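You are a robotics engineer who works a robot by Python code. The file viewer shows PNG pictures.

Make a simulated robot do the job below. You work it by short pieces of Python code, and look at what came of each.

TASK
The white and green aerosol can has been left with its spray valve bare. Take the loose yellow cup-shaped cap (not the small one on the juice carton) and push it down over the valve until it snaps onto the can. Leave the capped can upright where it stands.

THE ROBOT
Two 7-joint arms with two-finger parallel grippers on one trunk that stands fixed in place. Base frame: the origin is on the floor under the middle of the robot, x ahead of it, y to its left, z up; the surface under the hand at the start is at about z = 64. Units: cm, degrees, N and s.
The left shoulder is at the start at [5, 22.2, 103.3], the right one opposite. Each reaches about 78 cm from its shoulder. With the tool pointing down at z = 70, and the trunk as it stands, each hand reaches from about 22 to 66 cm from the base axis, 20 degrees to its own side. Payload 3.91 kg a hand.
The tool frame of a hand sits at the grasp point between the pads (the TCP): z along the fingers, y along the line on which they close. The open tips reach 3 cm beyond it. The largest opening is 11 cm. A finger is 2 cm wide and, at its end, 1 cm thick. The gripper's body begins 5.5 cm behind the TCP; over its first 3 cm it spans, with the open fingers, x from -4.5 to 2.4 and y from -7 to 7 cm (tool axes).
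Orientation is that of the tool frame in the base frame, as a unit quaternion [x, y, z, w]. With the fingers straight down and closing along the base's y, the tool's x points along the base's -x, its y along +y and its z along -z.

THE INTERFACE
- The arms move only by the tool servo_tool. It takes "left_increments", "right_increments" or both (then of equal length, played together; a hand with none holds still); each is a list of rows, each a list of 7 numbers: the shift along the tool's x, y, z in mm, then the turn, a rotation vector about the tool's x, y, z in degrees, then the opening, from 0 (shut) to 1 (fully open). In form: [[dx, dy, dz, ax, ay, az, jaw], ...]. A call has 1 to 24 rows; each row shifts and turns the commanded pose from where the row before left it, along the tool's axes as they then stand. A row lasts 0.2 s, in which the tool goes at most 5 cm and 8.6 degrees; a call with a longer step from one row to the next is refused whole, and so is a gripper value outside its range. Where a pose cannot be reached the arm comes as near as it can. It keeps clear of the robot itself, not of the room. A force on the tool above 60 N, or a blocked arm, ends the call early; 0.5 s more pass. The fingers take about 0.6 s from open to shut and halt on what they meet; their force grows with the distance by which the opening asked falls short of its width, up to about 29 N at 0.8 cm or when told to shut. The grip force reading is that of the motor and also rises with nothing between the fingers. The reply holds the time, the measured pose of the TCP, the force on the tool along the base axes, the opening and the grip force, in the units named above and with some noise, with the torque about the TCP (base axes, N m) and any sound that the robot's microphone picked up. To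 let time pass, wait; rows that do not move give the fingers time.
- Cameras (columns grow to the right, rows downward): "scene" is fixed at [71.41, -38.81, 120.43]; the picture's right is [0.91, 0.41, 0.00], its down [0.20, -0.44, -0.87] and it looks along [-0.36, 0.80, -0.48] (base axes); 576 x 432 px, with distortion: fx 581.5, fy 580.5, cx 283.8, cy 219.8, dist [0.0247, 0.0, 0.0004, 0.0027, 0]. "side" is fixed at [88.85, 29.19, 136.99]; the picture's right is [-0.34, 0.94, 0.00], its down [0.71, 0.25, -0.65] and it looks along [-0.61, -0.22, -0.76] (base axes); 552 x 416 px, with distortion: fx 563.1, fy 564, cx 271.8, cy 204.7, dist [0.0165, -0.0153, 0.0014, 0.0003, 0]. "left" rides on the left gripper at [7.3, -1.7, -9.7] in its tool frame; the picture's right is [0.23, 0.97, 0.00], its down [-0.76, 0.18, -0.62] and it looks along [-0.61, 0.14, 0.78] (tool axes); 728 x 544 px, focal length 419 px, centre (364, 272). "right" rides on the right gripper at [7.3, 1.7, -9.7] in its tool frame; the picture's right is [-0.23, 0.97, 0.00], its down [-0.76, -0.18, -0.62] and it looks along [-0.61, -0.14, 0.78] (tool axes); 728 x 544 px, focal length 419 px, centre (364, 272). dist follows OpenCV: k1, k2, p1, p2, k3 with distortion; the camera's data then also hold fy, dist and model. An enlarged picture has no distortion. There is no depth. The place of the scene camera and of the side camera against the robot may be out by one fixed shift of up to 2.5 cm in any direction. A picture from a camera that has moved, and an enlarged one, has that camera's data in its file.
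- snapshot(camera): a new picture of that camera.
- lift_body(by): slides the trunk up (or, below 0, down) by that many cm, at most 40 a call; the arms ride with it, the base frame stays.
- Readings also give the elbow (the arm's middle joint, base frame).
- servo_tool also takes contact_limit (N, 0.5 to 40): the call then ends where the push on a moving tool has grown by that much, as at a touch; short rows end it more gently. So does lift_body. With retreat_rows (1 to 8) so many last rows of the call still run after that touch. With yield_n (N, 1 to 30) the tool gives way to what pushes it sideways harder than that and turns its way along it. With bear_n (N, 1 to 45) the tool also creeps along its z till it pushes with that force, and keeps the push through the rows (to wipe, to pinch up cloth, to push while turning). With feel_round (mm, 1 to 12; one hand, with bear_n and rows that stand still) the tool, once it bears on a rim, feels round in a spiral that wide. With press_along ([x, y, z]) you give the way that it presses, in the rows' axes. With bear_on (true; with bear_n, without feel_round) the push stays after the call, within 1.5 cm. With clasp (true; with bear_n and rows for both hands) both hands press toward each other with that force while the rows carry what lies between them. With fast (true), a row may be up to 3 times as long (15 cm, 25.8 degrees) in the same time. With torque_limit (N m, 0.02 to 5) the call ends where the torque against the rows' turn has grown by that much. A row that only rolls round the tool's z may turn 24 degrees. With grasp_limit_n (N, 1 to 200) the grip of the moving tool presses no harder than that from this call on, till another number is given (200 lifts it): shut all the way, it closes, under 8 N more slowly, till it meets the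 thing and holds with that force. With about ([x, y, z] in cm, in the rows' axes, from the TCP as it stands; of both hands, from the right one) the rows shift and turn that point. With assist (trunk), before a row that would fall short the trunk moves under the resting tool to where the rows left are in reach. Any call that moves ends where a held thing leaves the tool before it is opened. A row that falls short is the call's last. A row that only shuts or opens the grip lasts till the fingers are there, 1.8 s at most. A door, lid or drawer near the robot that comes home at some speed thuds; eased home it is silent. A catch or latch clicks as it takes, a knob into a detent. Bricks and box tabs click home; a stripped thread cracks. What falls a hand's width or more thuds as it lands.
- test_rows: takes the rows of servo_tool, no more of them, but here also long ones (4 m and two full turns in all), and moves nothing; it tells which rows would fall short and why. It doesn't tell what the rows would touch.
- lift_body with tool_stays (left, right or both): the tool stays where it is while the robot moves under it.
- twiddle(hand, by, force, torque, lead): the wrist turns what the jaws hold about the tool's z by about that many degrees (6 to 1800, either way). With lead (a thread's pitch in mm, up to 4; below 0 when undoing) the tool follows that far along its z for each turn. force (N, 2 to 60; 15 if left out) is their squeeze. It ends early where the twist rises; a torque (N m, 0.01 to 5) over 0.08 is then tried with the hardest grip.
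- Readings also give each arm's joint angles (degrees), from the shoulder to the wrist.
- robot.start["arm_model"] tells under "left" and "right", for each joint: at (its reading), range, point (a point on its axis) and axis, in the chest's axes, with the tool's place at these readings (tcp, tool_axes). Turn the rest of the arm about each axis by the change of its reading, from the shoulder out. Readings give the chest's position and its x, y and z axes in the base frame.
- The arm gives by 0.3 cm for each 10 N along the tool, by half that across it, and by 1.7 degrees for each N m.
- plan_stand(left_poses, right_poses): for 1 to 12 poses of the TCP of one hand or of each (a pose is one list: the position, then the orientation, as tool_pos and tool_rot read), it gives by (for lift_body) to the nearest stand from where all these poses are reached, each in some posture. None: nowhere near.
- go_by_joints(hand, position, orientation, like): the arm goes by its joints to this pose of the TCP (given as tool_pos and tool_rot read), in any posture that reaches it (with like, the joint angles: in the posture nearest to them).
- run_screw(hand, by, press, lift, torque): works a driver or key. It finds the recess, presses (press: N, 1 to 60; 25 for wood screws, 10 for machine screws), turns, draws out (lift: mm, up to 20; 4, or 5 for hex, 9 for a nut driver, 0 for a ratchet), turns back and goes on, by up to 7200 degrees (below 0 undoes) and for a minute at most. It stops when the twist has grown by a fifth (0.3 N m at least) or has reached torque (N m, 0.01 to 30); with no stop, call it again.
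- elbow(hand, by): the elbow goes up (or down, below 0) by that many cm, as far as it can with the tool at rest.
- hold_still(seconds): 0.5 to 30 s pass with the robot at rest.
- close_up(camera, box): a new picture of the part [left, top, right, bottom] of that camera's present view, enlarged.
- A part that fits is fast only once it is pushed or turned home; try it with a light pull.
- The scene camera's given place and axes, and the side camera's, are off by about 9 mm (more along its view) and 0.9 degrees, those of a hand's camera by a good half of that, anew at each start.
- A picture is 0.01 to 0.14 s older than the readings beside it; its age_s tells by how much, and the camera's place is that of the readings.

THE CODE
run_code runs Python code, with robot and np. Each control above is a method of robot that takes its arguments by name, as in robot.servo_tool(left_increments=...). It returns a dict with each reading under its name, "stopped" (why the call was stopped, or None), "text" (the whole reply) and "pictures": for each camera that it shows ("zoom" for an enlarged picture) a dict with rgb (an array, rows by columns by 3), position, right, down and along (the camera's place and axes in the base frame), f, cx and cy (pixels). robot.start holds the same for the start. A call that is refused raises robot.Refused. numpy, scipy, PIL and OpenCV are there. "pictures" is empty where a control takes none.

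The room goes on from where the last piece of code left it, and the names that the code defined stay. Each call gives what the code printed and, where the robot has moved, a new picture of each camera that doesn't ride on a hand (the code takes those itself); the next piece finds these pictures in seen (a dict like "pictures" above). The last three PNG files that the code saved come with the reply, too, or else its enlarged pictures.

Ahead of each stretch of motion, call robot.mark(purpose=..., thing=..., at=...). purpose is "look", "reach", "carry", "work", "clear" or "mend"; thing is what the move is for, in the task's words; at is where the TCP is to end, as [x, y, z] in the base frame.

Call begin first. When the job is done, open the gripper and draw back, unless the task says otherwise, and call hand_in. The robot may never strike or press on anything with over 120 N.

Request:
begin()

```text
The code runs in /workdir/runs/start0.
time_s: 0.0
left_tool_pos: [45.19, 32.69, 96.77]
left_tool_rot: [0.0, 1.0, 0.0, 0.0]
left_contact_force: [-0.8, 0.3, 0.0]
left_moment: [0.0, 0.03, -0.01]
left_grip_width: 11.03
left_grasp_force: 0.2
left_joint angles: [87.6, 56.9, -62.8, 92.4, 89.7, -115.2, 35.2]
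left_elbow: [22.88, 46.25, 103.39]
right_tool_pos: [45.99, -7.46, 99.15]
right_tool_rot: [0.001, 1.0, -0.001, 0.001]
right_contact_force: [-0.9, -0.2, 0.9]
right_moment: [0.0, 0.02, -0.02]
right_grip_width: 11.03
right_grasp_force: 0.0
right_joint angles: [97.3, 20.7, -71.7, 84.6, -84.8, 111.3, -114.1]
right_elbow: [33.21, -30.74, 107.63]
trunk travel left (down, up): [-27.5, 20.7]
chest position: [0.08, -0.08, 103.26]
chest axes: [[1.0, -0.0002, 0.0], [0.0002, 1.0, 0.0], [0.0, 0.0, 1.0]]
at 0 s; pictures: scene, side
```

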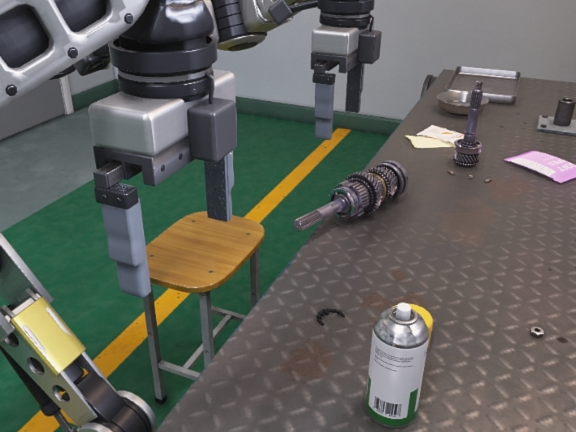

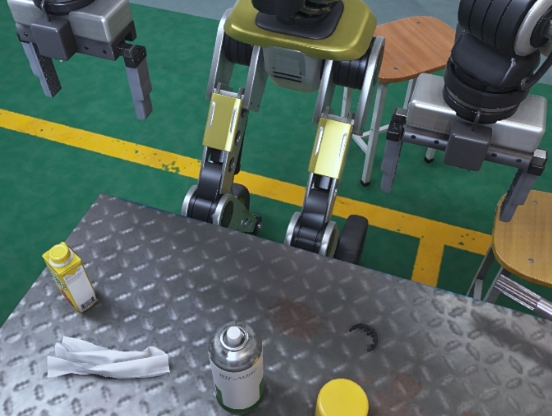

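```python
import numpy as np, cv2
from PIL import Image
print(robot.start.keys())
print(robot.start['text'] if 'text' in robot.start else '')
print(robot.start['arm_model'])
P0={}
for c in ['left','right']:
    r=robot.snapshot(camera=c)
    p=r['pictures'][c]; P0[c]=p
    Image.fromarray(p['rgb']).save(f'{c}0.png')
    print({k:v for k,v in p.items() if k!='rgb'})
for c in ['scene','side']:
    p=robot.start['pictures'][c]; P0[c]=p
    print({k:v for k,v in p.items() if k!='rgb'})
```

```text
dict_keys(['stopped', 'text', 'time_s', 'left_tool_pos', 'left_tool_rot', 'left_contact_force', 'left_moment', 'left_grip_width', 'left_grasp_force', 'left_joint angles', 'left_elbow', 'right_tool_pos', 'right_tool_rot', 'right_contact_force', 'right_moment', 'right_grip_width', 'right_grasp_force', 'right_joint angles', 'right_elbow', 'trunk travel left (down, up)', 'chest position', 'chest axes', 'pictures', 'arm_model'])
time_s: 0.0
left_tool_pos: [45.19, 32.69, 96.77]
left_tool_rot: [0.0, 1.0, 0.0, 0.0]
left_contact_force: [-0.8, 0.3, 0.0]
left_moment: [0.0, 0.03, -0.01]
left_grip_width: 11.03
left_grasp_force: 0.2
left_joint angles: [87.6, 56.9, -62.8, 92.4, 89.7, -115.2, 35.2]
left_elbow: [22.88, 46.25, 103.39]
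right_tool_pos: [45.99, -7.46, 99.15]
right_tool_rot: [0.001, 1.0, -0.001, 0.001]
right_contact_force: [-0.9, -0.2, 0.9]
right_moment: [0.0, 0.02, -0.02]
right_grip_width: 11.03
right_grasp_force: 0.0
right_joint angles: [97.3, 20.7, -71.7, 84.6, -84.8, 111.3, -114.1]
right_elbow: [33.21, -30.74, 107.63]
trunk travel left (down, up): [-27.5, 20.7]
chest position: [0.08, -0.08, 103.26]
chest axes: [[1.0, -0.0002, 0.0], [0.0002, 1.0, 0.0], [0.0, 0.0, 1.0]]
{'left': {'at': [87.59, 56.88, -62.85, 92.44, 89.7, -115.17, 35.17], 'range': [[-66.0, 170.0], [-23.0, 147.0], [-147.0, 147.0], [2.0, 144.0], [-164.0, 164.0], [-115.0, 115.0], [-172.0, 172.0]], 'point': [[5.0, 15.78, 0.0], [5.0, 22.22, 0.0], [9.87, 29.7, -0.21], [22.77, 46.18, 0.17], [30.75, 43.0, 4.07], [45.24, 32.79, 12.4], [45.24, 32.79, 6.9]], 'axis': [[0.0, -1.0, 0.0], [0.0421, 0.0, 0.9991], [-0.5459, -0.8375, 0.023], [0.3444, -0.2494, -0.9051], [-0.7398, 0.5214, -0.4252], [-0.5761, -0.8174, 0.0002], [0.0001, 0.0001, 1.0]], 'slides': [False, False, False, False, False, False, False], 'tcp': [45.23, 32.79, -6.6], 'tool_axes': [[-1.0, 0.0001, 0.0001], [0.0001, 1.0, -0.0001], [-0.0001, -0.0001, -1.0]]}, 'right': {'at': [97.28, 20.74, -71.71, 84.55, -84.8, 111.32, -114.05], 'range': [[-66.0, 170.0], [-23.0, 147.0], [-147.0, 147.0], [2.0, 144.0], [-164.0, 164.0], [-115.0, 115.0], [-172.0, 172.0]], 'point': [[5.0, -15.78, 0.0], [5.0, -22.22, 0.0], [13.28, -25.39, 1.06], [33.19, -30.98, 4.24], [38.49, -24.02, 7.76], [45.94, -7.37, 14.88], [45.94, -7.37, 9.38]], 'axis': [[0.0, -1.0, 0.0], [0.1268, 0.0, -0.9919], [0.9277, -0.3541, 0.1186], [-0.2306, -0.2936, 0.9277], [0.3804, 0.8503, 0.3636], [-0.9128, 0.4083, 0.0], [0.0001, 0.0001, -1.0]], 'slides': [False, False, False, False, False, False, False], 'tcp': [45.94, -7.37, -4.12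], 'tool_axes': [[-1.0, 0.0008, -0.0001], [0.0008, 1.0, 0.0001], [0.0001, 0.0001, -1.0]]}}
{'position': array([ 37.88,  31.01, 106.46]), 'right': array([-0.2274,  0.9738,  0.0011]), 'down': array([0.7618, 0.1771, 0.6232]), 'along': array([ 0.6067,  0.1425, -0.7821]), 'f': 419.4, 'cx': 364.0, 'cy': 272.0, 'age_s': 0.032}
{'position': array([ 38.68,  -5.64, 108.98]), 'right': array([2.274e-01, 9.738e-01, 1.000e-04]), 'down': array([ 0.7614, -0.1778,  0.6234]), 'along': array([ 0.6071, -0.1417, -0.7818]), 'f': 419.4, 'cx': 364.0, 'cy': 272.0, 'age_s': 0.046}
{'position': array([ 71.41, -38.81, 120.43]), 'right': array([0.9139, 0.406 , 0.    ]), 'down': array([ 0.1969, -0.4431, -0.8746]), 'along': array([-0.3551,  0.7993, -0.4849]), 'f': 581.5, 'cx': 283.8, 'cy': 219.8, 'fy': 580.5, 'dist': array([0.0247, 0.    , 0.0004, 0.0027, 0.    ]), 'model': 'radial', 'age_s': 0.025}
{'position': array([ 88.85,  29.19, 136.99]), 'right': array([-0.3354,  0.9421,  0.    ]), 'down': array([ 0.7136,  0.2541, -0.6528]), 'along': array([-0.615 , -0.219 , -0.7575]), 'f': 563.1, 'cx': 271.8, 'cy': 204.7, 'fy': 564.0, 'dist': array([ 0.0165, -0.0153,  0.0014,  0.0003,  0.    ]), 'model': 'radial', 'age_s': 0.05}
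at 0 s; pictures: left0.png, right0.png
```

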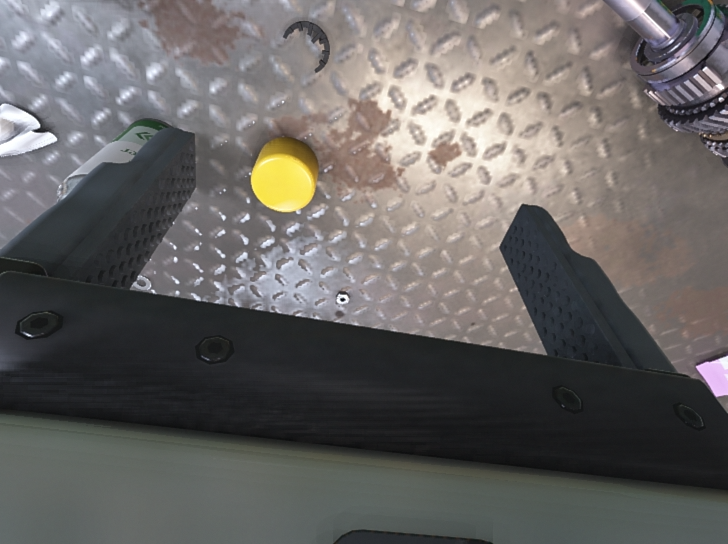

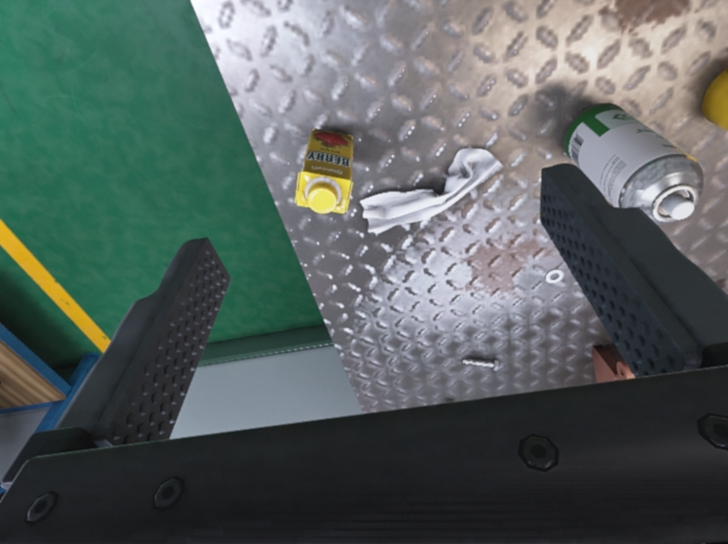

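```python
Z={}
def cu(cam,box,name):
    r=robot.close_up(camera=cam,box=box)
    p=r['pictures']['zoom']; Z[name]=p
    Image.fromarray(p['rgb']).save(name+'.png')
    print(name,p['rgb'].shape,{k:v for k,v in p.items() if k!='rgb'})
    return p
cu('scene',[320,285,500,432],'sc_can')
cu('side',[190,300,390,416],'si_can')
cu('right',[555,85,728,235],'r_can')
```

```text
sc_can (435, 576, 3) {'position': array([ 71.41, -38.81, 120.43]), 'right': array([0.9139, 0.406 , 0.    ]), 'down': array([ 0.1969, -0.4431, -0.8746]), 'along': array([-0.3551,  0.7993, -0.4849]), 'f': 1723.9, 'cx': -83.6, 'cy': -192.5, 'age_s': 0.025}
si_can (417, 552, 3) {'position': array([ 88.85,  29.19, 136.99]), 'right': array([-0.3354,  0.9421,  0.    ]), 'down': array([ 0.7136,  0.2541, -0.6528]), 'along': array([-0.615 , -0.219 , -0.7575]), 'f': 1556.4, 'cx': 225.8, 'cy': -172.0, 'age_s': 0.05}
r_can (544, 728, 3) {'position': array([ 38.68,  -5.64, 108.98]), 'right': array([2.274e-01, 9.738e-01, 1.000e-04]), 'down': array([ 0.7614, -0.1778,  0.6234]), 'along': array([ 0.6071, -0.1417, -0.7818]), 'f': 1521.0, 'cx': -592.1, 'cy': 678.2, 'age_s': 0.046}
at 0 s; pictures: sc_can.png, si_can.png, r_can.png
```

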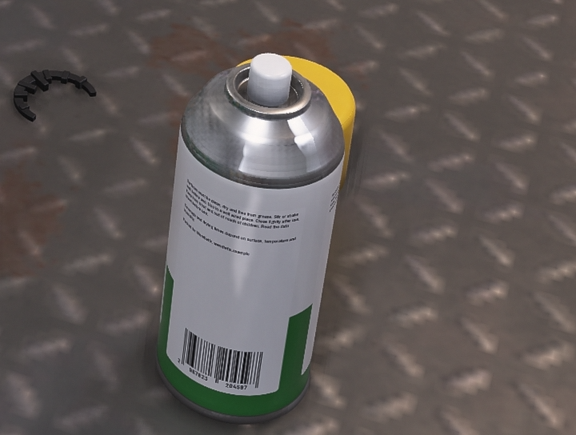

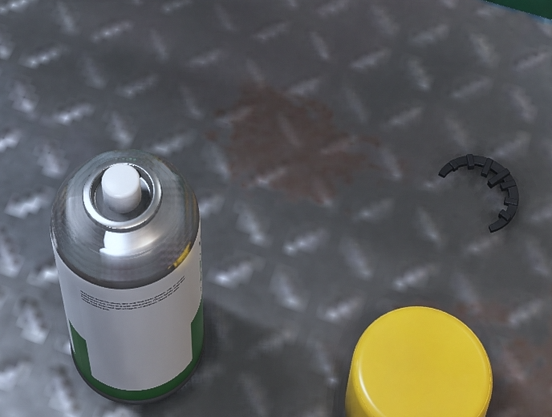

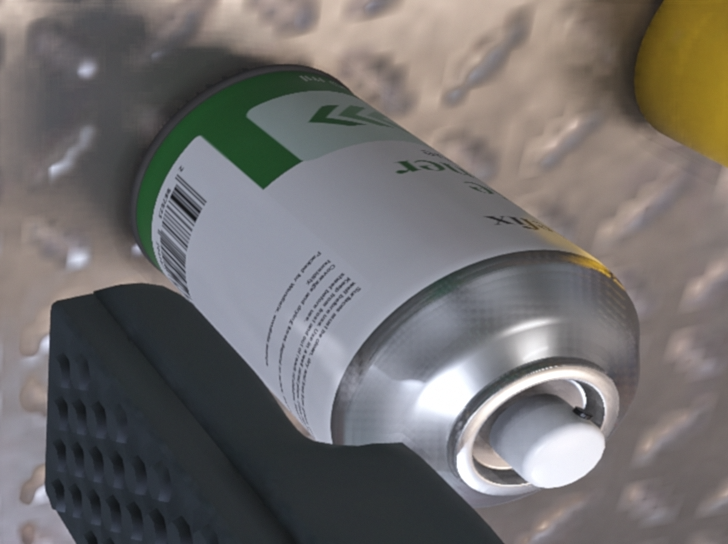

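```python
cu('left',[225,125,345,225],'l_cap')
cu('left',[40,100,220,240],'l_can')
cu('scene',[360,290,450,360],'sc_top')
```

```text
l_cap (544, 728, 3) {'position': array([ 37.88,  31.01, 106.46]), 'right': array([-0.2274,  0.9738,  0.0011]), 'down': array([0.7618, 0.1771, 0.6232]), 'along': array([ 0.6067,  0.1425, -0.7821]), 'f': 2281.5, 'cx': 793.8, 'cy': 799.7, 'age_s': 0.032}
l_can (544, 728, 3) {'position': array([ 37.88,  31.01, 106.46]), 'right': array([-0.2274,  0.9738,  0.0011]), 'down': array([0.7618, 0.1771, 0.6232]), 'along': array([ 0.6067,  0.1425, -0.7821]), 'f': 1629.6, 'cx': 1273.3, 'cy': 668.3, 'age_s': 0.032}
sc_top (435, 576, 3) {'position': array([ 71.41, -38.81, 120.43]), 'right': array([0.9139, 0.406 , 0.    ]), 'down': array([ 0.1969, -0.4431, -0.8746]), 'along': array([-0.3551,  0.7993, -0.4849]), 'f': 3611.1, 'cx': -461.4, 'cy': -434.8, 'age_s': 0.025}
at 0 s; pictures: l_cap.png, l_can.png, sc_top.png
```

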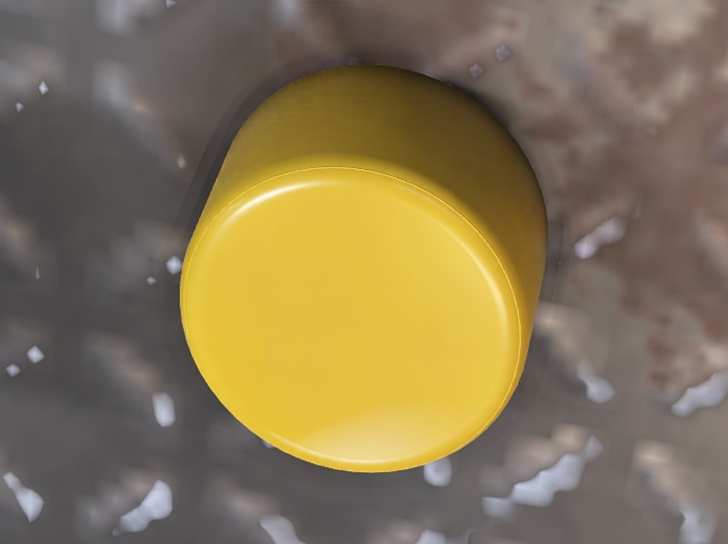

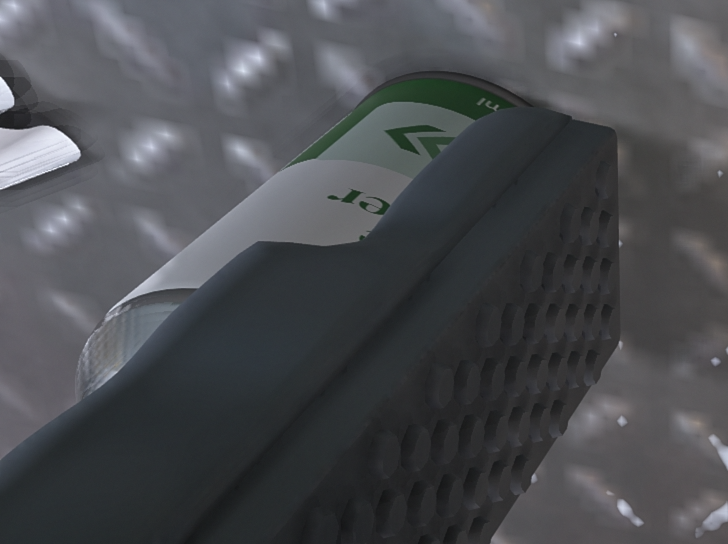

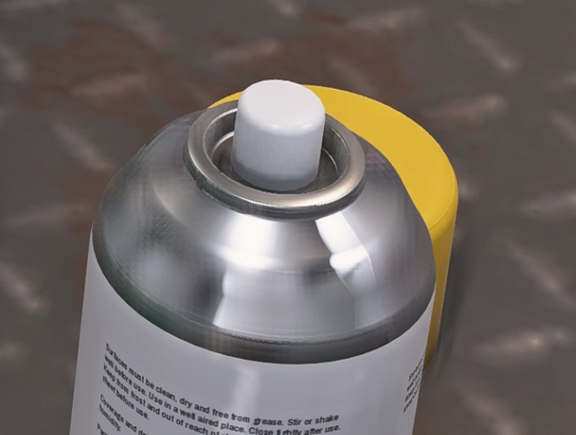

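```python
def ray(p,u,v):
    d=np.array(p['right'])*(u-p['cx'])/p['f']+np.array(p['down'])*(v-p['cy'])/p.get('fy',p['f'])+np.array(p['along'])
    return np.array(p['position'],float),d/np.linalg.norm(d)
def tri(rs):
    A=np.zeros((3,3));b=np.zeros(3)
    for o,d in rs:
        M=np.eye(3)-np.outer(d,d);A+=M;b+=M@o
    x=np.linalg.solve(A,b)
    return x,[np.round((np.eye(3)-np.outer(d,d))@(x-o),2) for o,d in rs]
def atz(p,u,v,z):
    o,d=ray(p,u,v);return o+d*(z-o[2])/d[2]
def proj(p,X):
    X=np.atleast_2d(X)-np.array(p['position'])
    z=X@p['along']
    return np.c_[p['cx']+p['f']*(X@p['right'])/z,p['cy']+p.get('fy',p['f'])*(X@p['down'])/z]
np.set_printoptions(precision=3,suppress=True)
rs=[ray(Z['sc_top'],281,103),ray(Z['si_can'],121,180),ray(Z['r_can'],567,454)]
print(tri(rs)); print(tri(rs[:2]));print(tri(rs[1:]));print(tri(rs[::2]))
print(tri([ray(Z['l_cap'],350,322),ray(Z['si_can'],423,367)]))
# washer, nut
print('washer',tri([ray(P0['left'],142,284),ray(P0['right'],555,276)]))
print('nut',tri([ray(P0['left'],343,298),ray(P0['scene'],537,331)]))
print('clip end',tri([ray(P0['left'],317,71),ray(Z['si_can'],492,229),ray(Z['sc_can'],93,94)]))
print('clip end2',tri([ray(P0['left'],285,37),ray(Z['si_can'],442,174),ray(Z['sc_can'],33,119)]))
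```

```text
(array([61.706, 15.305, 79.589]), [array([-0.55, -0.1 , -0.01]), array([ 0.12,  0.35, -0.14]), array([ 0.43, -0.25,  0.15])])
(array([62.058, 15.021, 80.039]), [array([-0.27,  0.04,  0.12]), array([ 0.27, -0.04, -0.12])])
(array([61.317, 15.164, 79.602]), [array([-0.19,  0.25,  0.03]), array([ 0.19, -0.25, -0.03])])
(array([62.016, 16.293, 78.702]), [array([-0.07, -0.12, -0.14]), array([0.07, 0.12, 0.14])])
(array([59.403, 27.847, 66.538]), [array([ 0.04,  0.51, -0.02]), array([-0.04, -0.51,  0.02])])
washer (array([78.608, 11.136, 65.34 ]), [array([0.24, 0.02, 0.23]), array([-0.24, -0.02, -0.23])])
nut (array([77.656, 37.601, 63.479]), [array([0.7 , 0.44, 0.69]), array([-0.7 , -0.44, -0.69])])
clip end (array([49.787, 29.664, 63.355]), [array([1.19, 0.72, 0.26]), array([-0.16, -0.13,  0.08]), array([-1.03, -0.59, -0.34])])
clip end2 (array([47.626, 26.435, 63.472]), [array([1.26, 0.77, 0.15]), array([-0.2 , -0.17,  0.11]), array([-1.06, -0.6 , -0.27])])
at 0 s; pictures: none, as the robot has not moved
```

```python
from scipy.spatial.transform import Rotation as Rot
from scipy.optimize import least_squares
def ymask(rgb):
    h=cv2.cvtColor(rgb,cv2.COLOR_RGB2HSV).astype(int)
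    m=((h[...,0]>15)&(h[...,0]<35)&(h[...,1]>140)&(h[...,2]>40)).astype(np.uint8)
    m=cv2.morphologyEx(m,cv2.MORPH_OPEN,np.ones((3,3),np.uint8))
    cs,_=cv2.findContours(m,cv2.RETR_EXTERNAL,cv2.CHAIN_APPROX_NONE)
    return max(cs,key=cv2.contourArea)[:,0,:].astype(float)
th=np.linspace(0,2*np.pi,180,endpoint=False)
def circ(x,y,z,r): return np.c_[x+r*np.cos(th),y+r*np.sin(th),np.full_like(th,z)]
def hull_res(p,pts3,cont):
    uv=proj(p,pts3).astype(np.float32)
    H=cv2.convexHull(uv)[:,0,:].astype(float)
    a=H;b=np.roll(H,-1,0);e=b-a;n=np.c_[e[:,1],-e[:,0]];n/=np.linalg.norm(n,axis=1)[:,None]+1e-12
    c=H.mean(0); s=np.sign(((a-c)*n).sum(1)); n*=s[:,None]
    return (cont@n.T-(a*n).sum(1)).max(1)
cont=ymask(Z['l_cap']['rgb'])
def f(q):
    x,y,h,r,r2=q
    return hull_res(Z['l_cap'],np.r_[circ(x,y,64,r),circ(x,y,64+h,r2)],cont)
s=least_squares(f,[58.5,28,4,3.2,3.2],loss='soft_l1',diff_step=1e-4);print(s.x,np.std(s.fun))
def Rtool(tilt,yaw=0):
    return Rot.from_euler('z',yaw,degrees=True)*Rot.from_euler('y',-tilt,degrees=True)*Rot.from_quat([0,1,0,0])
for tilt in [0,10,20]:
    q=list(Rtool(tilt).as_quat())
    print(tilt,Rtool(tilt).as_matrix()[:,2])
    print(robot.plan_stand(left_poses=[[59,28,68]+q,[59,28,87]+q,[61.7,15.3,87]+q,[61.7,15.3,79]+q])['text'])
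```

```text
[58.458 27.545  4.171  3.191  3.153] 0.9596317979613448
0 [ 0.  0. -1.]
by: None
10 [ 0.174  0.    -0.985]
by: 0.0
20 [ 0.342  0.    -0.94 ]
by: 0.0
at 0 s; pictures: scene, side
```

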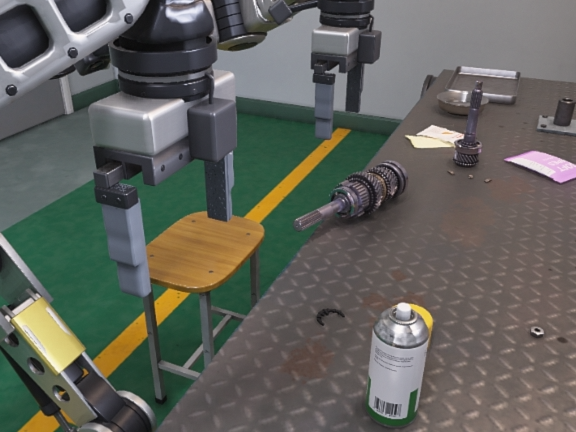

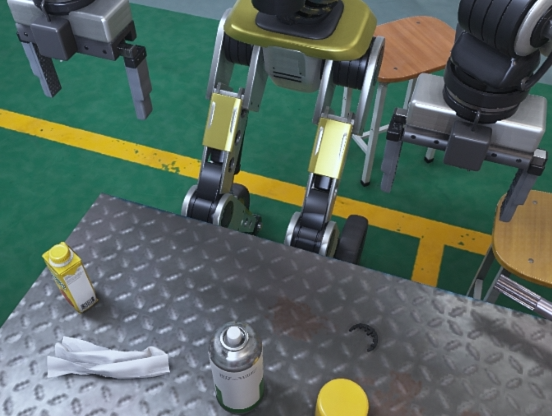

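```python
def pose(r,h='left'): return np.array(r[h+'_tool_pos'],float),Rot.from_quat(r[h+'_tool_rot'])
last=robot.start
def rows_to(p0,R0,wps,j0):
    # wps: list of (pos,R,jaw) one per row
    rows=[]
    for p,R,j in wps:
        d=R0.inv().apply(np.array(p)-p0)*10
        a=(R0.inv()*R).as_rotvec(degrees=True)
        rows.append([float(x) for x in (*d,*a,j)])
        p0,R0=np.array(p,float),R
    return rows
def path(p0,R0,j0,p1,R1,j1,n,ctrl=None):
    out=[]
    rv=(R0.inv()*R1).as_rotvec()
    p1=np.array(p1,float)
    for i in range(1,n+1):
        t=i/n; s=0.5*t+0.5*(3*t*t-2*t**3)
        if ctrl is None: p=p0+(p1-p0)*s
        else: p=(1-s)**2*p0+2*s*(1-s)*np.array(ctrl)+s*s*p1
        out.append((p,R0*Rot.from_rotvec(rv*s),j0+(j1-j0)*s))
    return out
p0,R0=pose(last)
for sy in (-1,1):
    pts=np.array([[sx,sy*5.515,3] for sx in (-1,1)])
    print(proj(P0['left'],p0+R0.apply(pts)))
cu('left',[480,190,600,280],'l_f2')
cu('left',[120,110,240,200],'l_f1')
RT=Rtool(15)
w=path(p0,R0,1,[58.1,27.6,76.5],RT,0.88,10,ctrl=[56,28.5,88])
rows=rows_to(p0,R0,w,1)
w2=[([58.1,27.6,68.3],RT,.88),([58.1,27.6,86],RT,.88),([61.3,15.3,86],RT,.88),([61.3,15.3,79],RT,.88)]
print(robot.test_rows(left_increments=rows_to(p0,R0,w+w2,1))['text'])
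```

```text
[[200.016 206.355]
 [199.393 151.94 ]]
[[497.827 264.037]
 [521.721 220.145]]
l_f2 (544, 728, 3) {'position': array([ 37.88,  31.01, 106.46]), 'right': array([-0.227,  0.974,  0.001]), 'down': array([0.762, 0.177, 0.623]), 'along': array([ 0.607,  0.142, -0.782]), 'f': 2535.0, 'cx': -699.8, 'cy': 495.6, 'age_s': 0.032}
l_f1 (544, 728, 3) {'position': array([ 37.88,  31.01, 106.46]), 'right': array([-0.227,  0.974,  0.001]), 'down': array([0.762, 0.177, 0.623]), 'along': array([ 0.607,  0.142, -0.782]), 'f': 2535.0, 'cx': 1476.2, 'cy': 979.2, 'age_s': 0.032}
every row is in reach
at 0 s; pictures: scene, side, l_f2.png, l_f1.png
```

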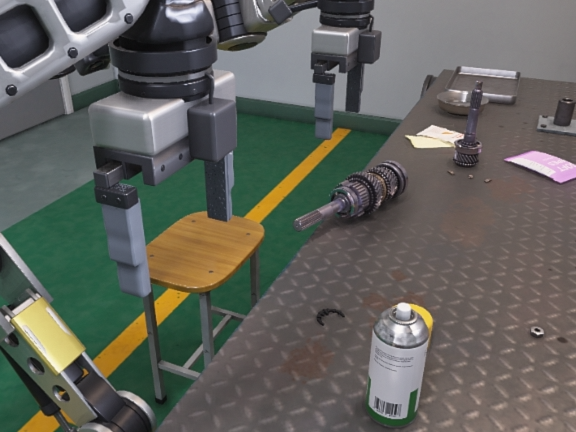

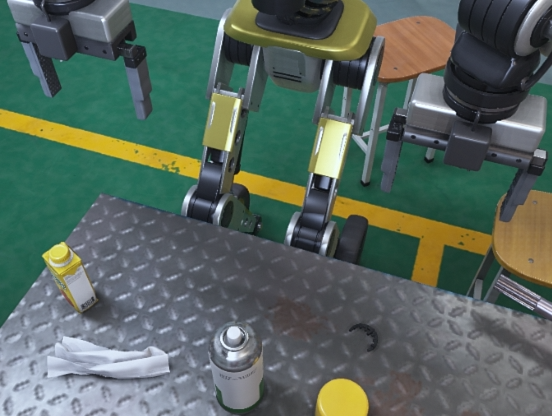

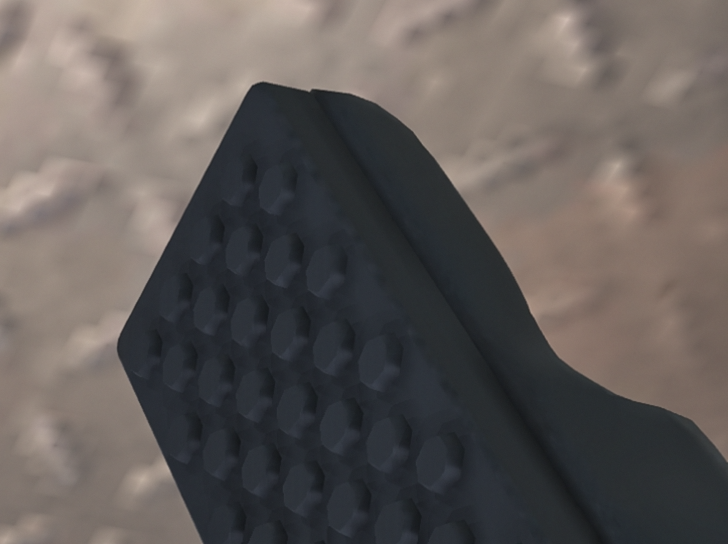

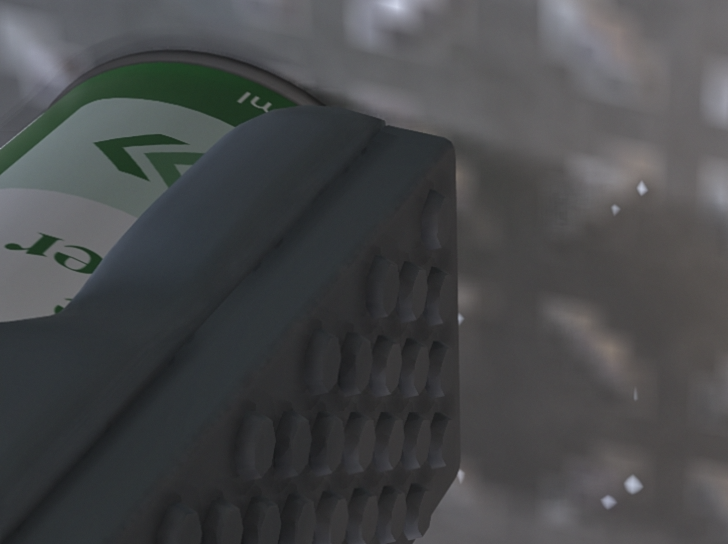

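```python
robot.mark(purpose='reach',thing='yellow cap',at=[58.7,27.6,68.3])
w=path(p0,R0,1,[58.7,27.6,76.5],RT,0.88,10,ctrl=[56.5,28.5,88])
last=robot.servo_tool(left_increments=rows_to(p0,R0,w,1))
print(last['text'])
S={}
def snap(cam,name):
    r=robot.snapshot(camera=cam);p=r['pictures'][cam];S[name]=p
    Image.fromarray(p['rgb']).save(name+'.png');return p
snap('left','l1')
POSE={'l0':pose(robot.start),'l1':pose(last)}
```

```text
time_s: 2.5
left_tool_pos: [58.7, 27.58, 76.48]
left_tool_rot: [0.0, 0.992, 0.001, 0.129]
left_contact_force: [-0.8, 0.2, -0.6]
left_moment: [0.01, 0.01, 0.01]
left_grip_width: 9.69
left_grasp_force: 0.1
left_joint angles: [73.3, 40.8, -78.2, 71.5, 70.3, -73.8, 31.0]
left_elbow: [27.69, 40.2, 97.04]
right_tool_pos: [46.0, -7.46, 99.14]
right_tool_rot: [0.001, 1.0, -0.001, 0.001]
right_contact_force: [0.1, 0.2, -0.3]
right_moment: [0.0, 0.02, 0.01]
right_grip_width: 11.03
right_grasp_force: 0.0
right_joint angles: [97.2, 20.8, -71.7, 84.7, -84.9, 111.3, -114.0]
right_elbow: [33.21, -31.01, 107.87]
left joints allow a turn about the tool's z of: [200.0, -140.0]
trunk travel left (down, up): [-27.5, 20.7]
chest position: [0.02, -0.04, 103.51]
chest axes: [[1.0, 0.0, 0.0], [0.0, 1.0, 0.0001], [0.0, -0.0001, 1.0]]
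at 2 s; pictures: scene, side, l1.png
```

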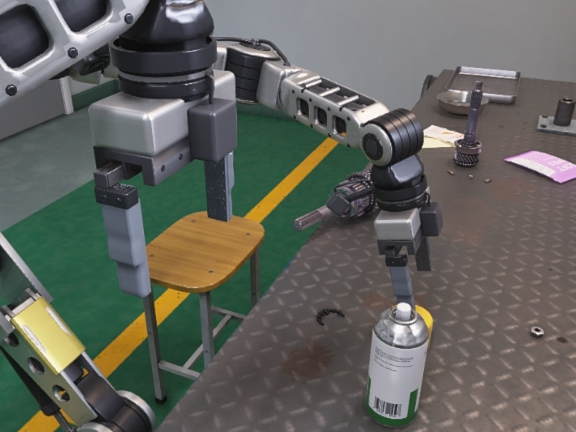

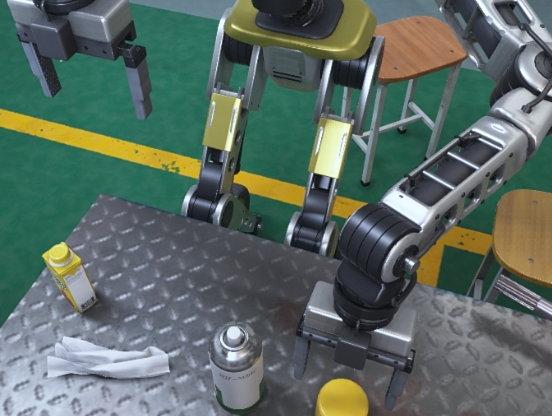

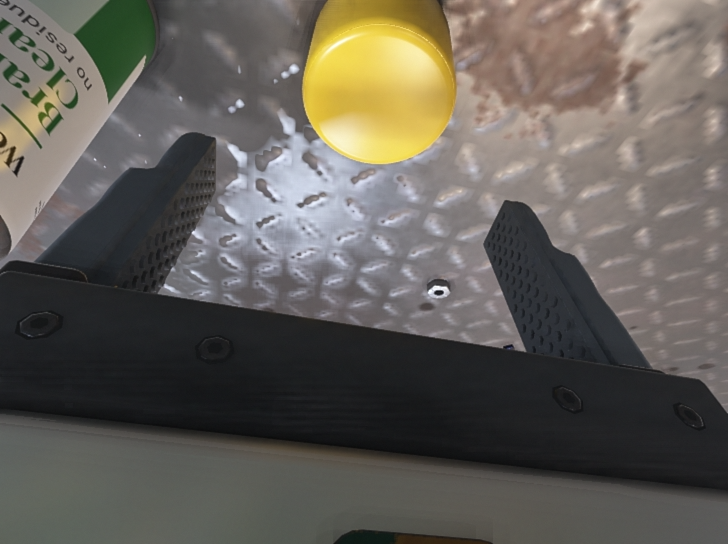

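```python
cu('left',[270,0,500,172],'l1_cap')
cu('left',[400,180,560,300],'l1_f2')
cu('left',[0,0,360,270],'l1_can')
```

```text
l1_cap (544, 728, 3) {'position': array([49.07, 25.84, 84.06]), 'right': array([-0.219,  0.974, -0.058]), 'down': array([0.577, 0.177, 0.797]), 'along': array([ 0.787,  0.141, -0.6  ]), 'f': 1326.5, 'cx': 297.6, 'cy': 860.3, 'age_s': 0.046}
l1_f2 (544, 728, 3) {'position': array([49.07, 25.84, 84.06]), 'right': array([-0.219,  0.974, -0.058]), 'down': array([0.577, 0.177, 0.797]), 'along': array([ 0.787,  0.141, -0.6  ]), 'f': 1901.3, 'cx': -161.9, 'cy': 417.1, 'age_s': 0.046}
l1_can (544, 728, 3) {'position': array([49.07, 25.84, 84.06]), 'right': array([-0.219,  0.974, -0.058]), 'down': array([0.577, 0.177, 0.797]), 'along': array([ 0.787,  0.141, -0.6  ]), 'f': 845.0, 'cx': 733.4, 'cy': 548.0, 'age_s': 0.046}
at 2 s; pictures: l1_cap.png, l1_f2.png, l1_can.png
```

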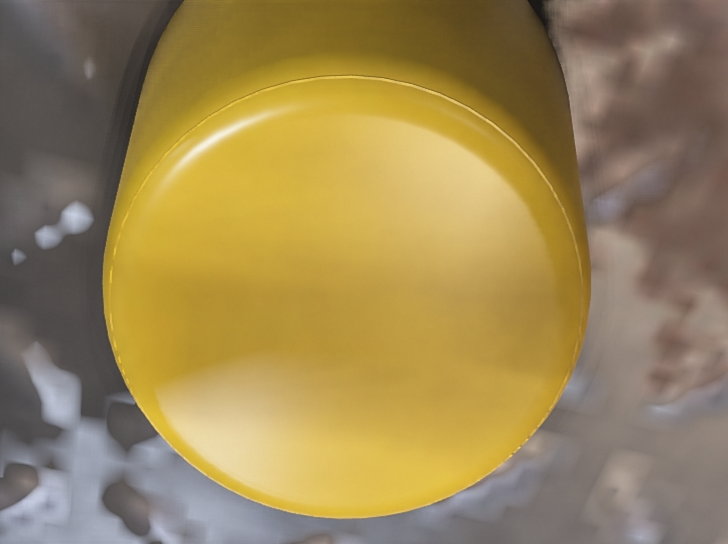

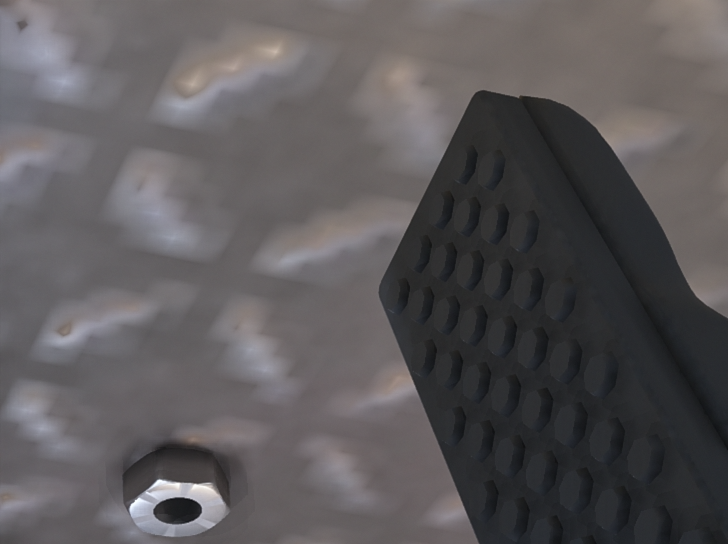

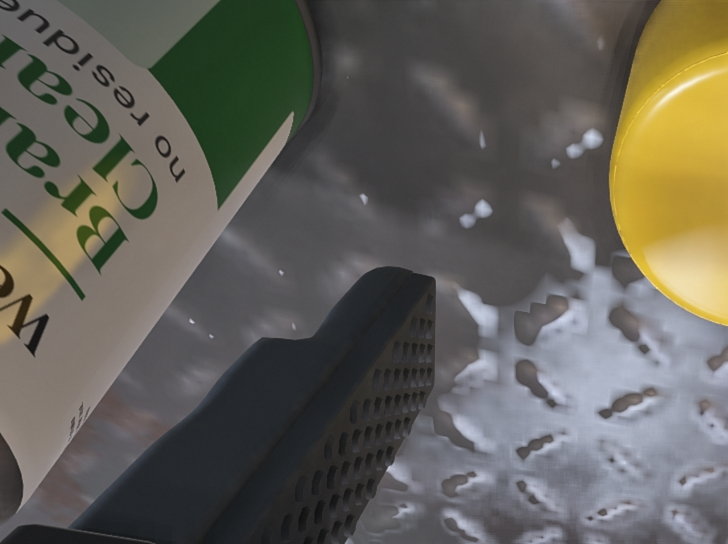

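```python
def corr(p,e):
    # e: shift (cam axes, cm) and turn (cam axes, deg)
    M=np.c_[p['right'],p['down'],p['along']]
    q=dict(p); q['position']=np.array(p['position'])+M@np.array(e[:3])
    M2=M@Rot.from_rotvec(e[3:],degrees=True).as_matrix()
    q['right'],q['down'],q['along']=M2.T
    return q
def inner(c,p,m=3):
    h,w_=p['rgb'].shape[:2]
    return c[(c[:,0]>m)&(c[:,1]>m)&(c[:,0]<w_-1-m)&(c[:,1]<h-1-m)]
c0=inner(ymask(Z['l_cap']['rgb']),Z['l_cap'])[::8]+.5
c1=inner(ymask(Z['l1_cap']['rgb']),Z['l1_cap'])[::8]+.5
def cappts(x,y,z0,h,r,fil=0.3):
    L=[circ(x,y,z0,r)]
    for a in np.radians([0,30,60,90]): L.append(circ(x,y,z0+h-fil+fil*np.sin(a),r-fil+fil*np.cos(a)))
    return np.vstack(L)
fing=[('l_f2','l0',11.03,1,(256,81)),('l_f2','l0',11.03,1,(116,350)),('l_f1','l0',11.03,-1,(455,141)),('l_f1','l0',11.03,-1,(460,478)),
      ('l1_f2','l1',9.69,1,(478,89)),('l1_f2','l1',9.69,1,(378,293)),('l1_can','l1',9.69,-1,(435,278)),('l1_can','l1',9.69,-1,(434,388))]
def res(q,usef=True):
    e=q[:6];x,y,z0,h,r=q[6:11];nut=q[11:14];fw,fz=q[14:16]
    R=[e[:3]/0.3,e[3:]/0.3,[(z0-64)/0.5,(fw-1)/0.05,(fz-3)/0.1,(nut[2]-z0-0.6)/0.2]]
    P=cappts(x,y,z0,h,r)
    R.append(hull_res(corr(Z['l_cap'],e),P,c0)/8); R.append(hull_res(corr(Z['l1_cap'],e),P,c1)/8)
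    R.append((proj(corr(P0['left'],e),nut)[0]-[343.5,299.5])/1); R.append((proj(corr(Z['l1_f2'],e),nut)[0]-[178,511])/4)
    if usef:
      for i,(im,ps,wd,sy,uv) in enumerate(fing):
        pp,RR=POSE[ps]; X=pp+RR.apply([fw*(1 if i%2==0 else -1),sy*wd/2,fz])
        R.append((proj(corr(Z[im],e),X)[0]-uv)/(Z[im]['f']/419*2))
    return np.concatenate(R)
q0=np.r_[np.zeros(6),58.7,27.6,64,4.2,3.2,77,37,64.6,1,3]
for uf in (False,True):
    s=least_squares(res,q0,args=(uf,),x_scale=1,diff_step=None);print(s.x,s.cost)
print(s.fun[-20:])
qL=s.x
```

```text
[-0.013  0.01  -0.007  0.003  0.004 -0.015 58.675 27.583 63.773  4.194
  3.21  75.835 37.014 64.359  1.     3.   ] 50.297139186253986
[ 0.027  0.163  0.304 -0.014  0.037  0.013 58.907 27.696 63.79   4.203
  3.18  76.036 37.108 64.371  1.015  3.5  ] 106.05937806123009
[-0.593  0.208  0.283 -0.341 -1.124  1.59  -1.525  1.981  2.096  1.941
  1.997  2.114 -0.874  1.808 -1.184  2.044  4.334  2.291  3.848  2.365]
at 2 s; pictures: none, as the robot has not moved
```

```python
def hull_res(p,pts3,cont):
    uv=proj(p,pts3)
    idx=cv2.convexHull(uv.astype(np.float32),returnPoints=False)[:,0]
    H=uv[idx]
    a=H;b=np.roll(H,-1,0);e=b-a;n=np.c_[e[:,1],-e[:,0]];n/=np.linalg.norm(n,axis=1)[:,None]+1e-12
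    c=H.mean(0); s=np.sign(((a-c)*n).sum(1)); n*=s[:,None]
    return (cont@n.T-(a*n).sum(1)).max(1)
for uf in (False,True):
    s=least_squares(res,q0,args=(uf,),loss='soft_l1');print(s.x,s.cost)
print(s.fun[-20:])
qL=s.x
im=Z['l1_cap']['rgb'].copy()
for u,v in c1: cv2.circle(im,(int(u),int(v)),2,(255,0,0),-1)
Image.fromarray(im).save('dbg.png')
```

```text
[-0.001  0.14  -0.177 -0.148  0.318  0.33  58.784 27.823 63.722  4.206
  3.251 76.212 37.403 64.348  1.     3.   ] 20.078508088536847
[-0.004  0.49   0.237 -0.296  0.243  0.291 59.327 27.915 63.871  4.18
  3.238 76.718 37.457 64.505  0.98   2.98 ] 23.987762324643207
[-0.211  0.511  0.125 -0.301 -0.031 -0.195 -0.351  0.005 -0.891 -0.178
 -0.662 -0.051  0.021  0.024 -0.2    0.071  1.728  0.225  1.536  0.232]
at 2 s; pictures: dbg.png
```

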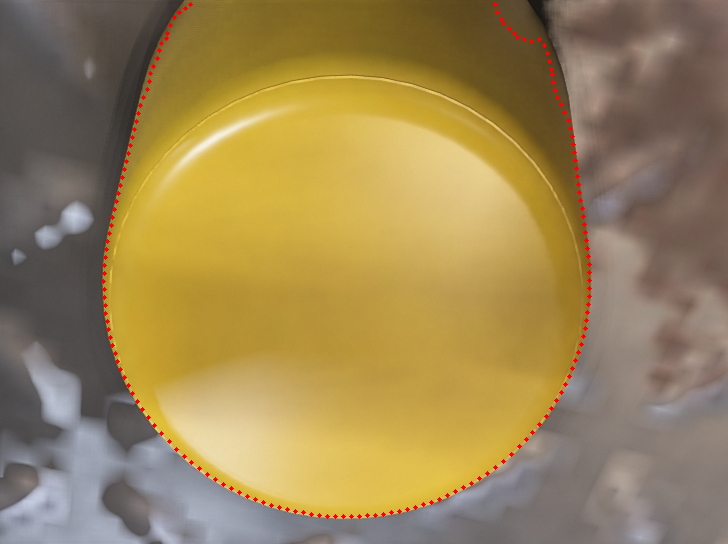

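```python
c1=c1[c1[:,1]>130]
s=least_squares(res,qL,args=(True,),loss='soft_l1');print(s.x,s.cost)
qL=s.x; eL=qL[:6]
im=Z['l1_can']['rgb'].copy()
# can from the left pictures: silhouette points
ca=np.array([[293,138],[216,243],[150,335],[60,457],[25,505]],float)
cb=np.array([[283,168],[200,236],[120,300]],float)
def resc(q):
    x,y=q[:2];r=3.25
    P=np.r_[circ(x,y,64.5,r),circ(x,y,76,r)]
    return np.r_[hull_res(corr(Z['l1_can'],eL),P,ca[1:4]),hull_res(corr(Z['l_can'],eL),P,cb[:2])]
s=least_squares(resc,[61.7,15.3]);print(s.x,s.fun)
```

```text
[ 0.023  0.532  0.272 -0.069  0.168  0.202 59.084 27.871 63.953  4.413
  3.18  76.447 37.332 64.575  0.978  3.   ] 6.090192594507195
[60.603 14.033] [ 0.209  0.661 -0.748  0.011 -0.01 ]
at 2 s; pictures: none, as the robot has not moved
```

```python
pc=np.array([58.7,27.6,76.5])
G=np.array([58.8,27.9,68.2])
w=path(pc,RT,0.88,G,RT,0.8,6,ctrl=[58.8,27.9,73])
w+=[(G,RT,0.0)]
last=robot.servo_tool(left_increments=rows_to(pc,RT,w,0.88))
print(last['text']);pc=G
snap('left','l2');POSE['l2']=pose(last)
```

```text
time_s: 4.9
left_tool_pos: [58.86, 27.92, 68.24]
left_tool_rot: [0.001, 0.991, 0.0, 0.13]
left_contact_force: [0.8, -0.2, -0.2]
left_moment: [-0.01, 0.03, -0.01]
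left_grip_width: 6.55
left_grasp_force: 28.9
left_joint angles: [67.0, 37.0, -81.6, 63.2, 68.7, -63.5, 28.9]
left_elbow: [27.9, 38.72, 93.6]
right_tool_pos: [45.99, -7.46, 99.14]
right_tool_rot: [0.001, 1.0, -0.001, 0.001]
right_contact_force: [0.4, 0.1, 0.0]
right_moment: [-0.01, 0.0, 0.0]
right_grip_width: 11.03
right_grasp_force: 0.0
right_joint angles: [97.5, 20.6, -71.6, 84.3, -84.6, 111.6, -114.1]
right_elbow: [33.2, -30.97, 107.37]
left joints allow a turn about the tool's z of: [200.0, -150.0]
trunk travel left (down, up): [-27.5, 20.7]
chest position: [0.01, -0.06, 103.03]
chest axes: [[1.0, 0.0, 0.0], [0.0, 1.0, 0.0], [0.0, 0.0, 1.0]]
at 5 s; pictures: scene, side, l2.png
```

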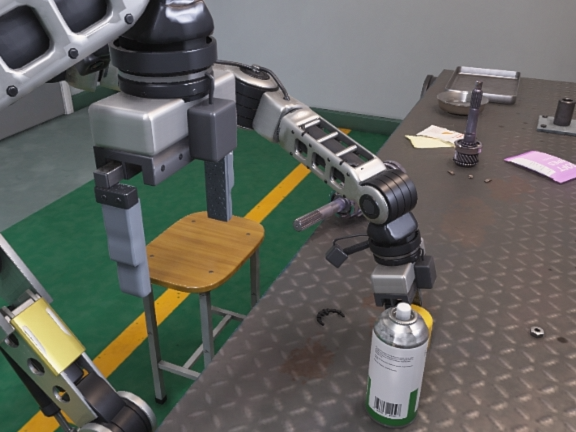

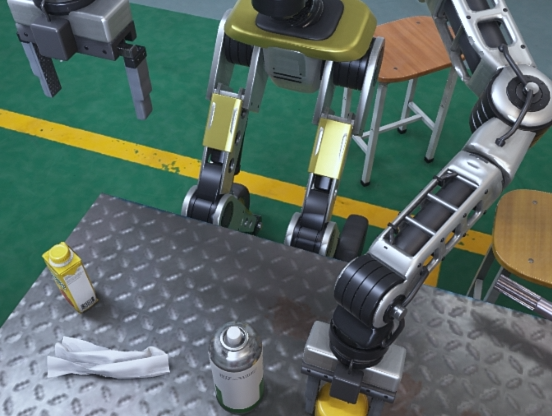

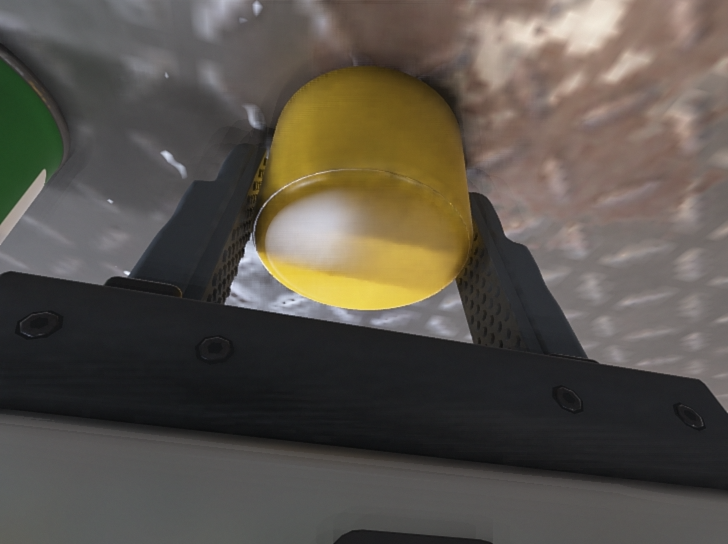

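```python
cu('left',[190,50,540,320],'l2_cap')
cu('left',[0,30,300,255],'l2_can')
```

```text
l2_cap (544, 728, 3) {'position': array([49.23, 26.19, 75.72]), 'right': array([-0.219,  0.974, -0.057]), 'down': array([0.574, 0.175, 0.8  ]), 'along': array([ 0.789,  0.142, -0.597]), 'f': 845.0, 'cx': 362.0, 'cy': 447.3, 'age_s': 0.038}
l2_can (544, 728, 3) {'position': array([49.23, 26.19, 75.72]), 'right': array([-0.219,  0.974, -0.057]), 'down': array([0.574, 0.175, 0.8  ]), 'along': array([ 0.789,  0.142, -0.597]), 'f': 1014.0, 'cx': 880.1, 'cy': 585.1, 'age_s': 0.038}
at 5 s; pictures: l2_cap.png, l2_can.png
```

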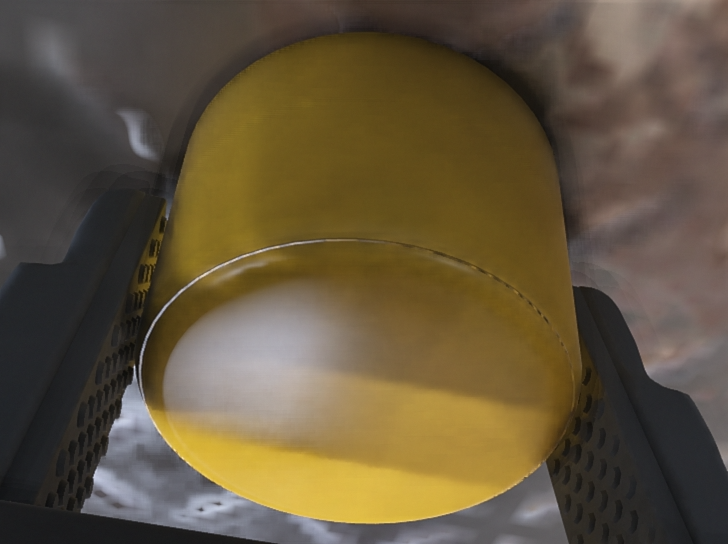

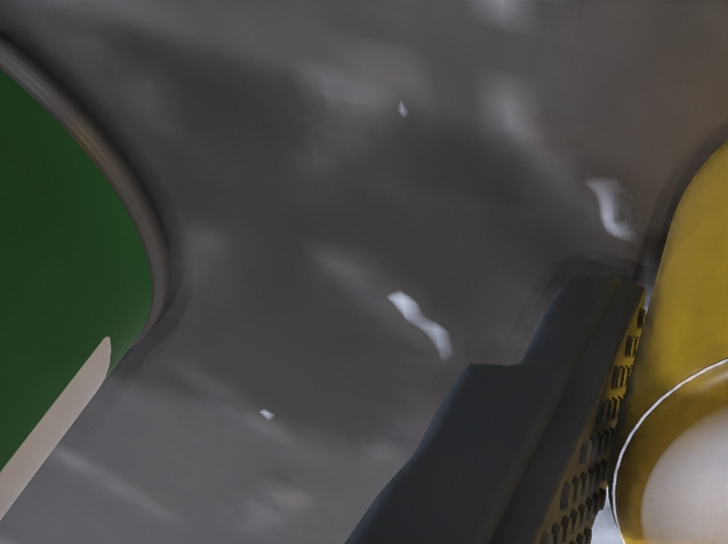

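```python
from scipy.ndimage import map_coordinates, gaussian_filter
def refine(p,pts,closed=False,w=6,step=10):
    # pts: rough polyline; returns subpixel edge points by colour gradient
    from scipy.interpolate import splprep,splev
    pts=np.array(pts,float)
    tck,_=splprep(pts.T,s=0,k=min(3,len(pts)-1))
    L=np.linalg.norm(np.diff(pts,axis=0),axis=1).sum()
    t=np.linspace(0,1,max(3,int(L/step)))
    P=np.array(splev(t,tck)).T;D=np.array(splev(t,tck,der=1)).T;D/=np.linalg.norm(D,axis=1)[:,None]
    N=np.c_[-D[:,1],D[:,0]]
    im=gaussian_filter(p['rgb'].astype(float),(1,1,0))
    ss=np.arange(-w,w+.01,.25);out=[]
    for a,n,d in zip(P,N,D):
        prof=0
        for k in (-2,0,2):
            q=a+k*d+ss[:,None]*n
            prof=prof+np.stack([map_coordinates(im[...,c],[q[:,1],q[:,0]],order=1,mode='nearest') for c in range(3)],1)
        g=np.linalg.norm(prof[4:]-prof[:-4],axis=1);i=g.argmax()
        out.append(a+ss[i+2]*n+.5)
    return np.array(out)
def show(p,name,*sets):
    im=p['rgb'].copy()
    for s_,col in zip(sets,[(255,0,0),(0,255,255),(255,0,255),(0,255,0)]):
        for u,v in s_:
            if abs(u)<5000 and abs(v)<5000: cv2.circle(im,(int(u),int(v)),1,col,-1)
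    Image.fromarray(im).save(name+'.png')
e2=np.vstack([refine(Z['l2_cap'],[(172,205),(190,138),(230,82),(290,45),(365,31),(440,46),(505,82),(550,145),(564,210),(571,280)]),
   refine(Z['l2_cap'],[(150,412),(195,470),(280,511),(375,523),(470,506),(540,465)])])
seam2=np.array([(141,365),(160,312),(200,278),(260,251),(335,239),(400,245),(470,267),(530,305)],float)
e1=np.vstack([refine(Z['l1_cap'],[(178,8),(148,65),(125,165),(104,270),(118,365),(175,455),(260,505),(345,518),(440,500),(530,435),(582,350),(590,280),(578,170),(565,75),(535,10)])])
e0=refine(Z['l_cap'],[(230,148),(205,208),(182,280),(193,365),(260,440),(370,472),(465,445),(522,370),(541,285),(547,225),(520,150),(450,87),(365,66),(285,88),(232,145)])
k2=refine(Z['l2_can'],[(3,37),(70,100),(130,175),(165,245),(166,290),(152,328)],w=5)
k2b=refine(Z['l2_can'],[(100,392),(50,457),(5,513)])
k1=refine(Z['l1_can'],[(280,158),(216,243),(150,335),(60,457),(30,498)])
k0=refine(Z['l_can'],[(340,120),(283,168),(200,236),(125,297)])
k0b=refine(Z['l_can'],[(360,102),(395,79),(440,71),(485,81),(520,99)],w=4)
show(Z['l2_cap'],'d1',e2,seam2);show(Z['l2_can'],'d2',k2,k2b);show(Z['l_can'],'d3',k0,k0b)
def res(q):
    e=q[:6];x,y,z0,h,r=q[6:11];nut=q[11:14];fw,fz=q[14:16];x2,y2,fil,cx,cy,cr,cr2,zb=q[16:24]
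    R=[e[:3]/0.3,e[3:]/0.3,[(z0-64)/0.5,(fw-1)/0.05,(fz-3)/0.1,(nut[2]-z0-0.6)/0.2,(x2-x)/.05,(y2-y)/.15,(fil-.3)/.2,(r-3.32)/.07,(cr-3.28)/.1,(cr2-cr-.03)/.05,(zb-.15)/.1]]
    P=cappts(x,y,z0,h,r,fil)
    R.append(hull_res(corr(Z['l_cap'],e),P,e0)/8); R.append(hull_res(corr(Z['l1_cap'],e),P,e1)/8)
    R.append(hull_res(corr(Z['l2_cap'],e),cappts(x2,y2,z0,h,r,fil),e2)/8)
    R.append((proj(corr(P0['left'],e),nut)[0]-[343.5,299.5])/1); R.append((proj(corr(Z['l1_f2'],e),nut)[0]-[178,511])/4)
    for i,(im,ps,wd,sy,uv) in enumerate(fing):
        pp,RR=POSE[ps]; X=pp+RR.apply([fw*(1 if i%2==0 else -1),sy*wd/2,fz])
        R.append((proj(corr(Z[im],e),X)[0]-uv)/(Z[im]['f']/419*2))
    B=np.r_[circ(cx,cy,z0+.5,cr),circ(cx,cy,z0+12,cr)];Bb=circ(cx,cy,z0+zb,cr2)
    R+=[hull_res(corr(Z['l2_can'],e),B,k2b)/6,hull_res(corr(Z['l2_can'],e),Bb,k2)/8,hull_res(corr(Z['l1_can'],e),B,k1)/6,hull_res(corr(Z['l_can'],e),B,k0)/6,hull_res(corr(Z['l_can'],e),Bb,k0b)/8]
    return np.concatenate(R)
s=least_squares(res,np.r_[qL,59.2,27.9,.3,61,14.7,3.28,3.3,.15],loss='soft_l1');print(s.x,s.cost);print(s.fun[:17])
q2=s.x;eL=q2[:6]
```

```text
[ 0.017  0.526  0.272 -0.099  0.174  0.306 59.125 27.887 63.807  4.626
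  3.23  76.614 37.388 64.468  0.978  2.999 59.093 27.934  0.504 60.355
 14.25   3.227  3.315  0.072] 16.66302418446417
[ 0.058  1.753  0.907 -0.33   0.581  1.02  -0.386 -0.435 -0.01   0.305
 -0.629  0.312  1.021 -1.292 -0.529  1.165 -0.782]
at 5 s; pictures: d1.png, d2.png, d3.png
```

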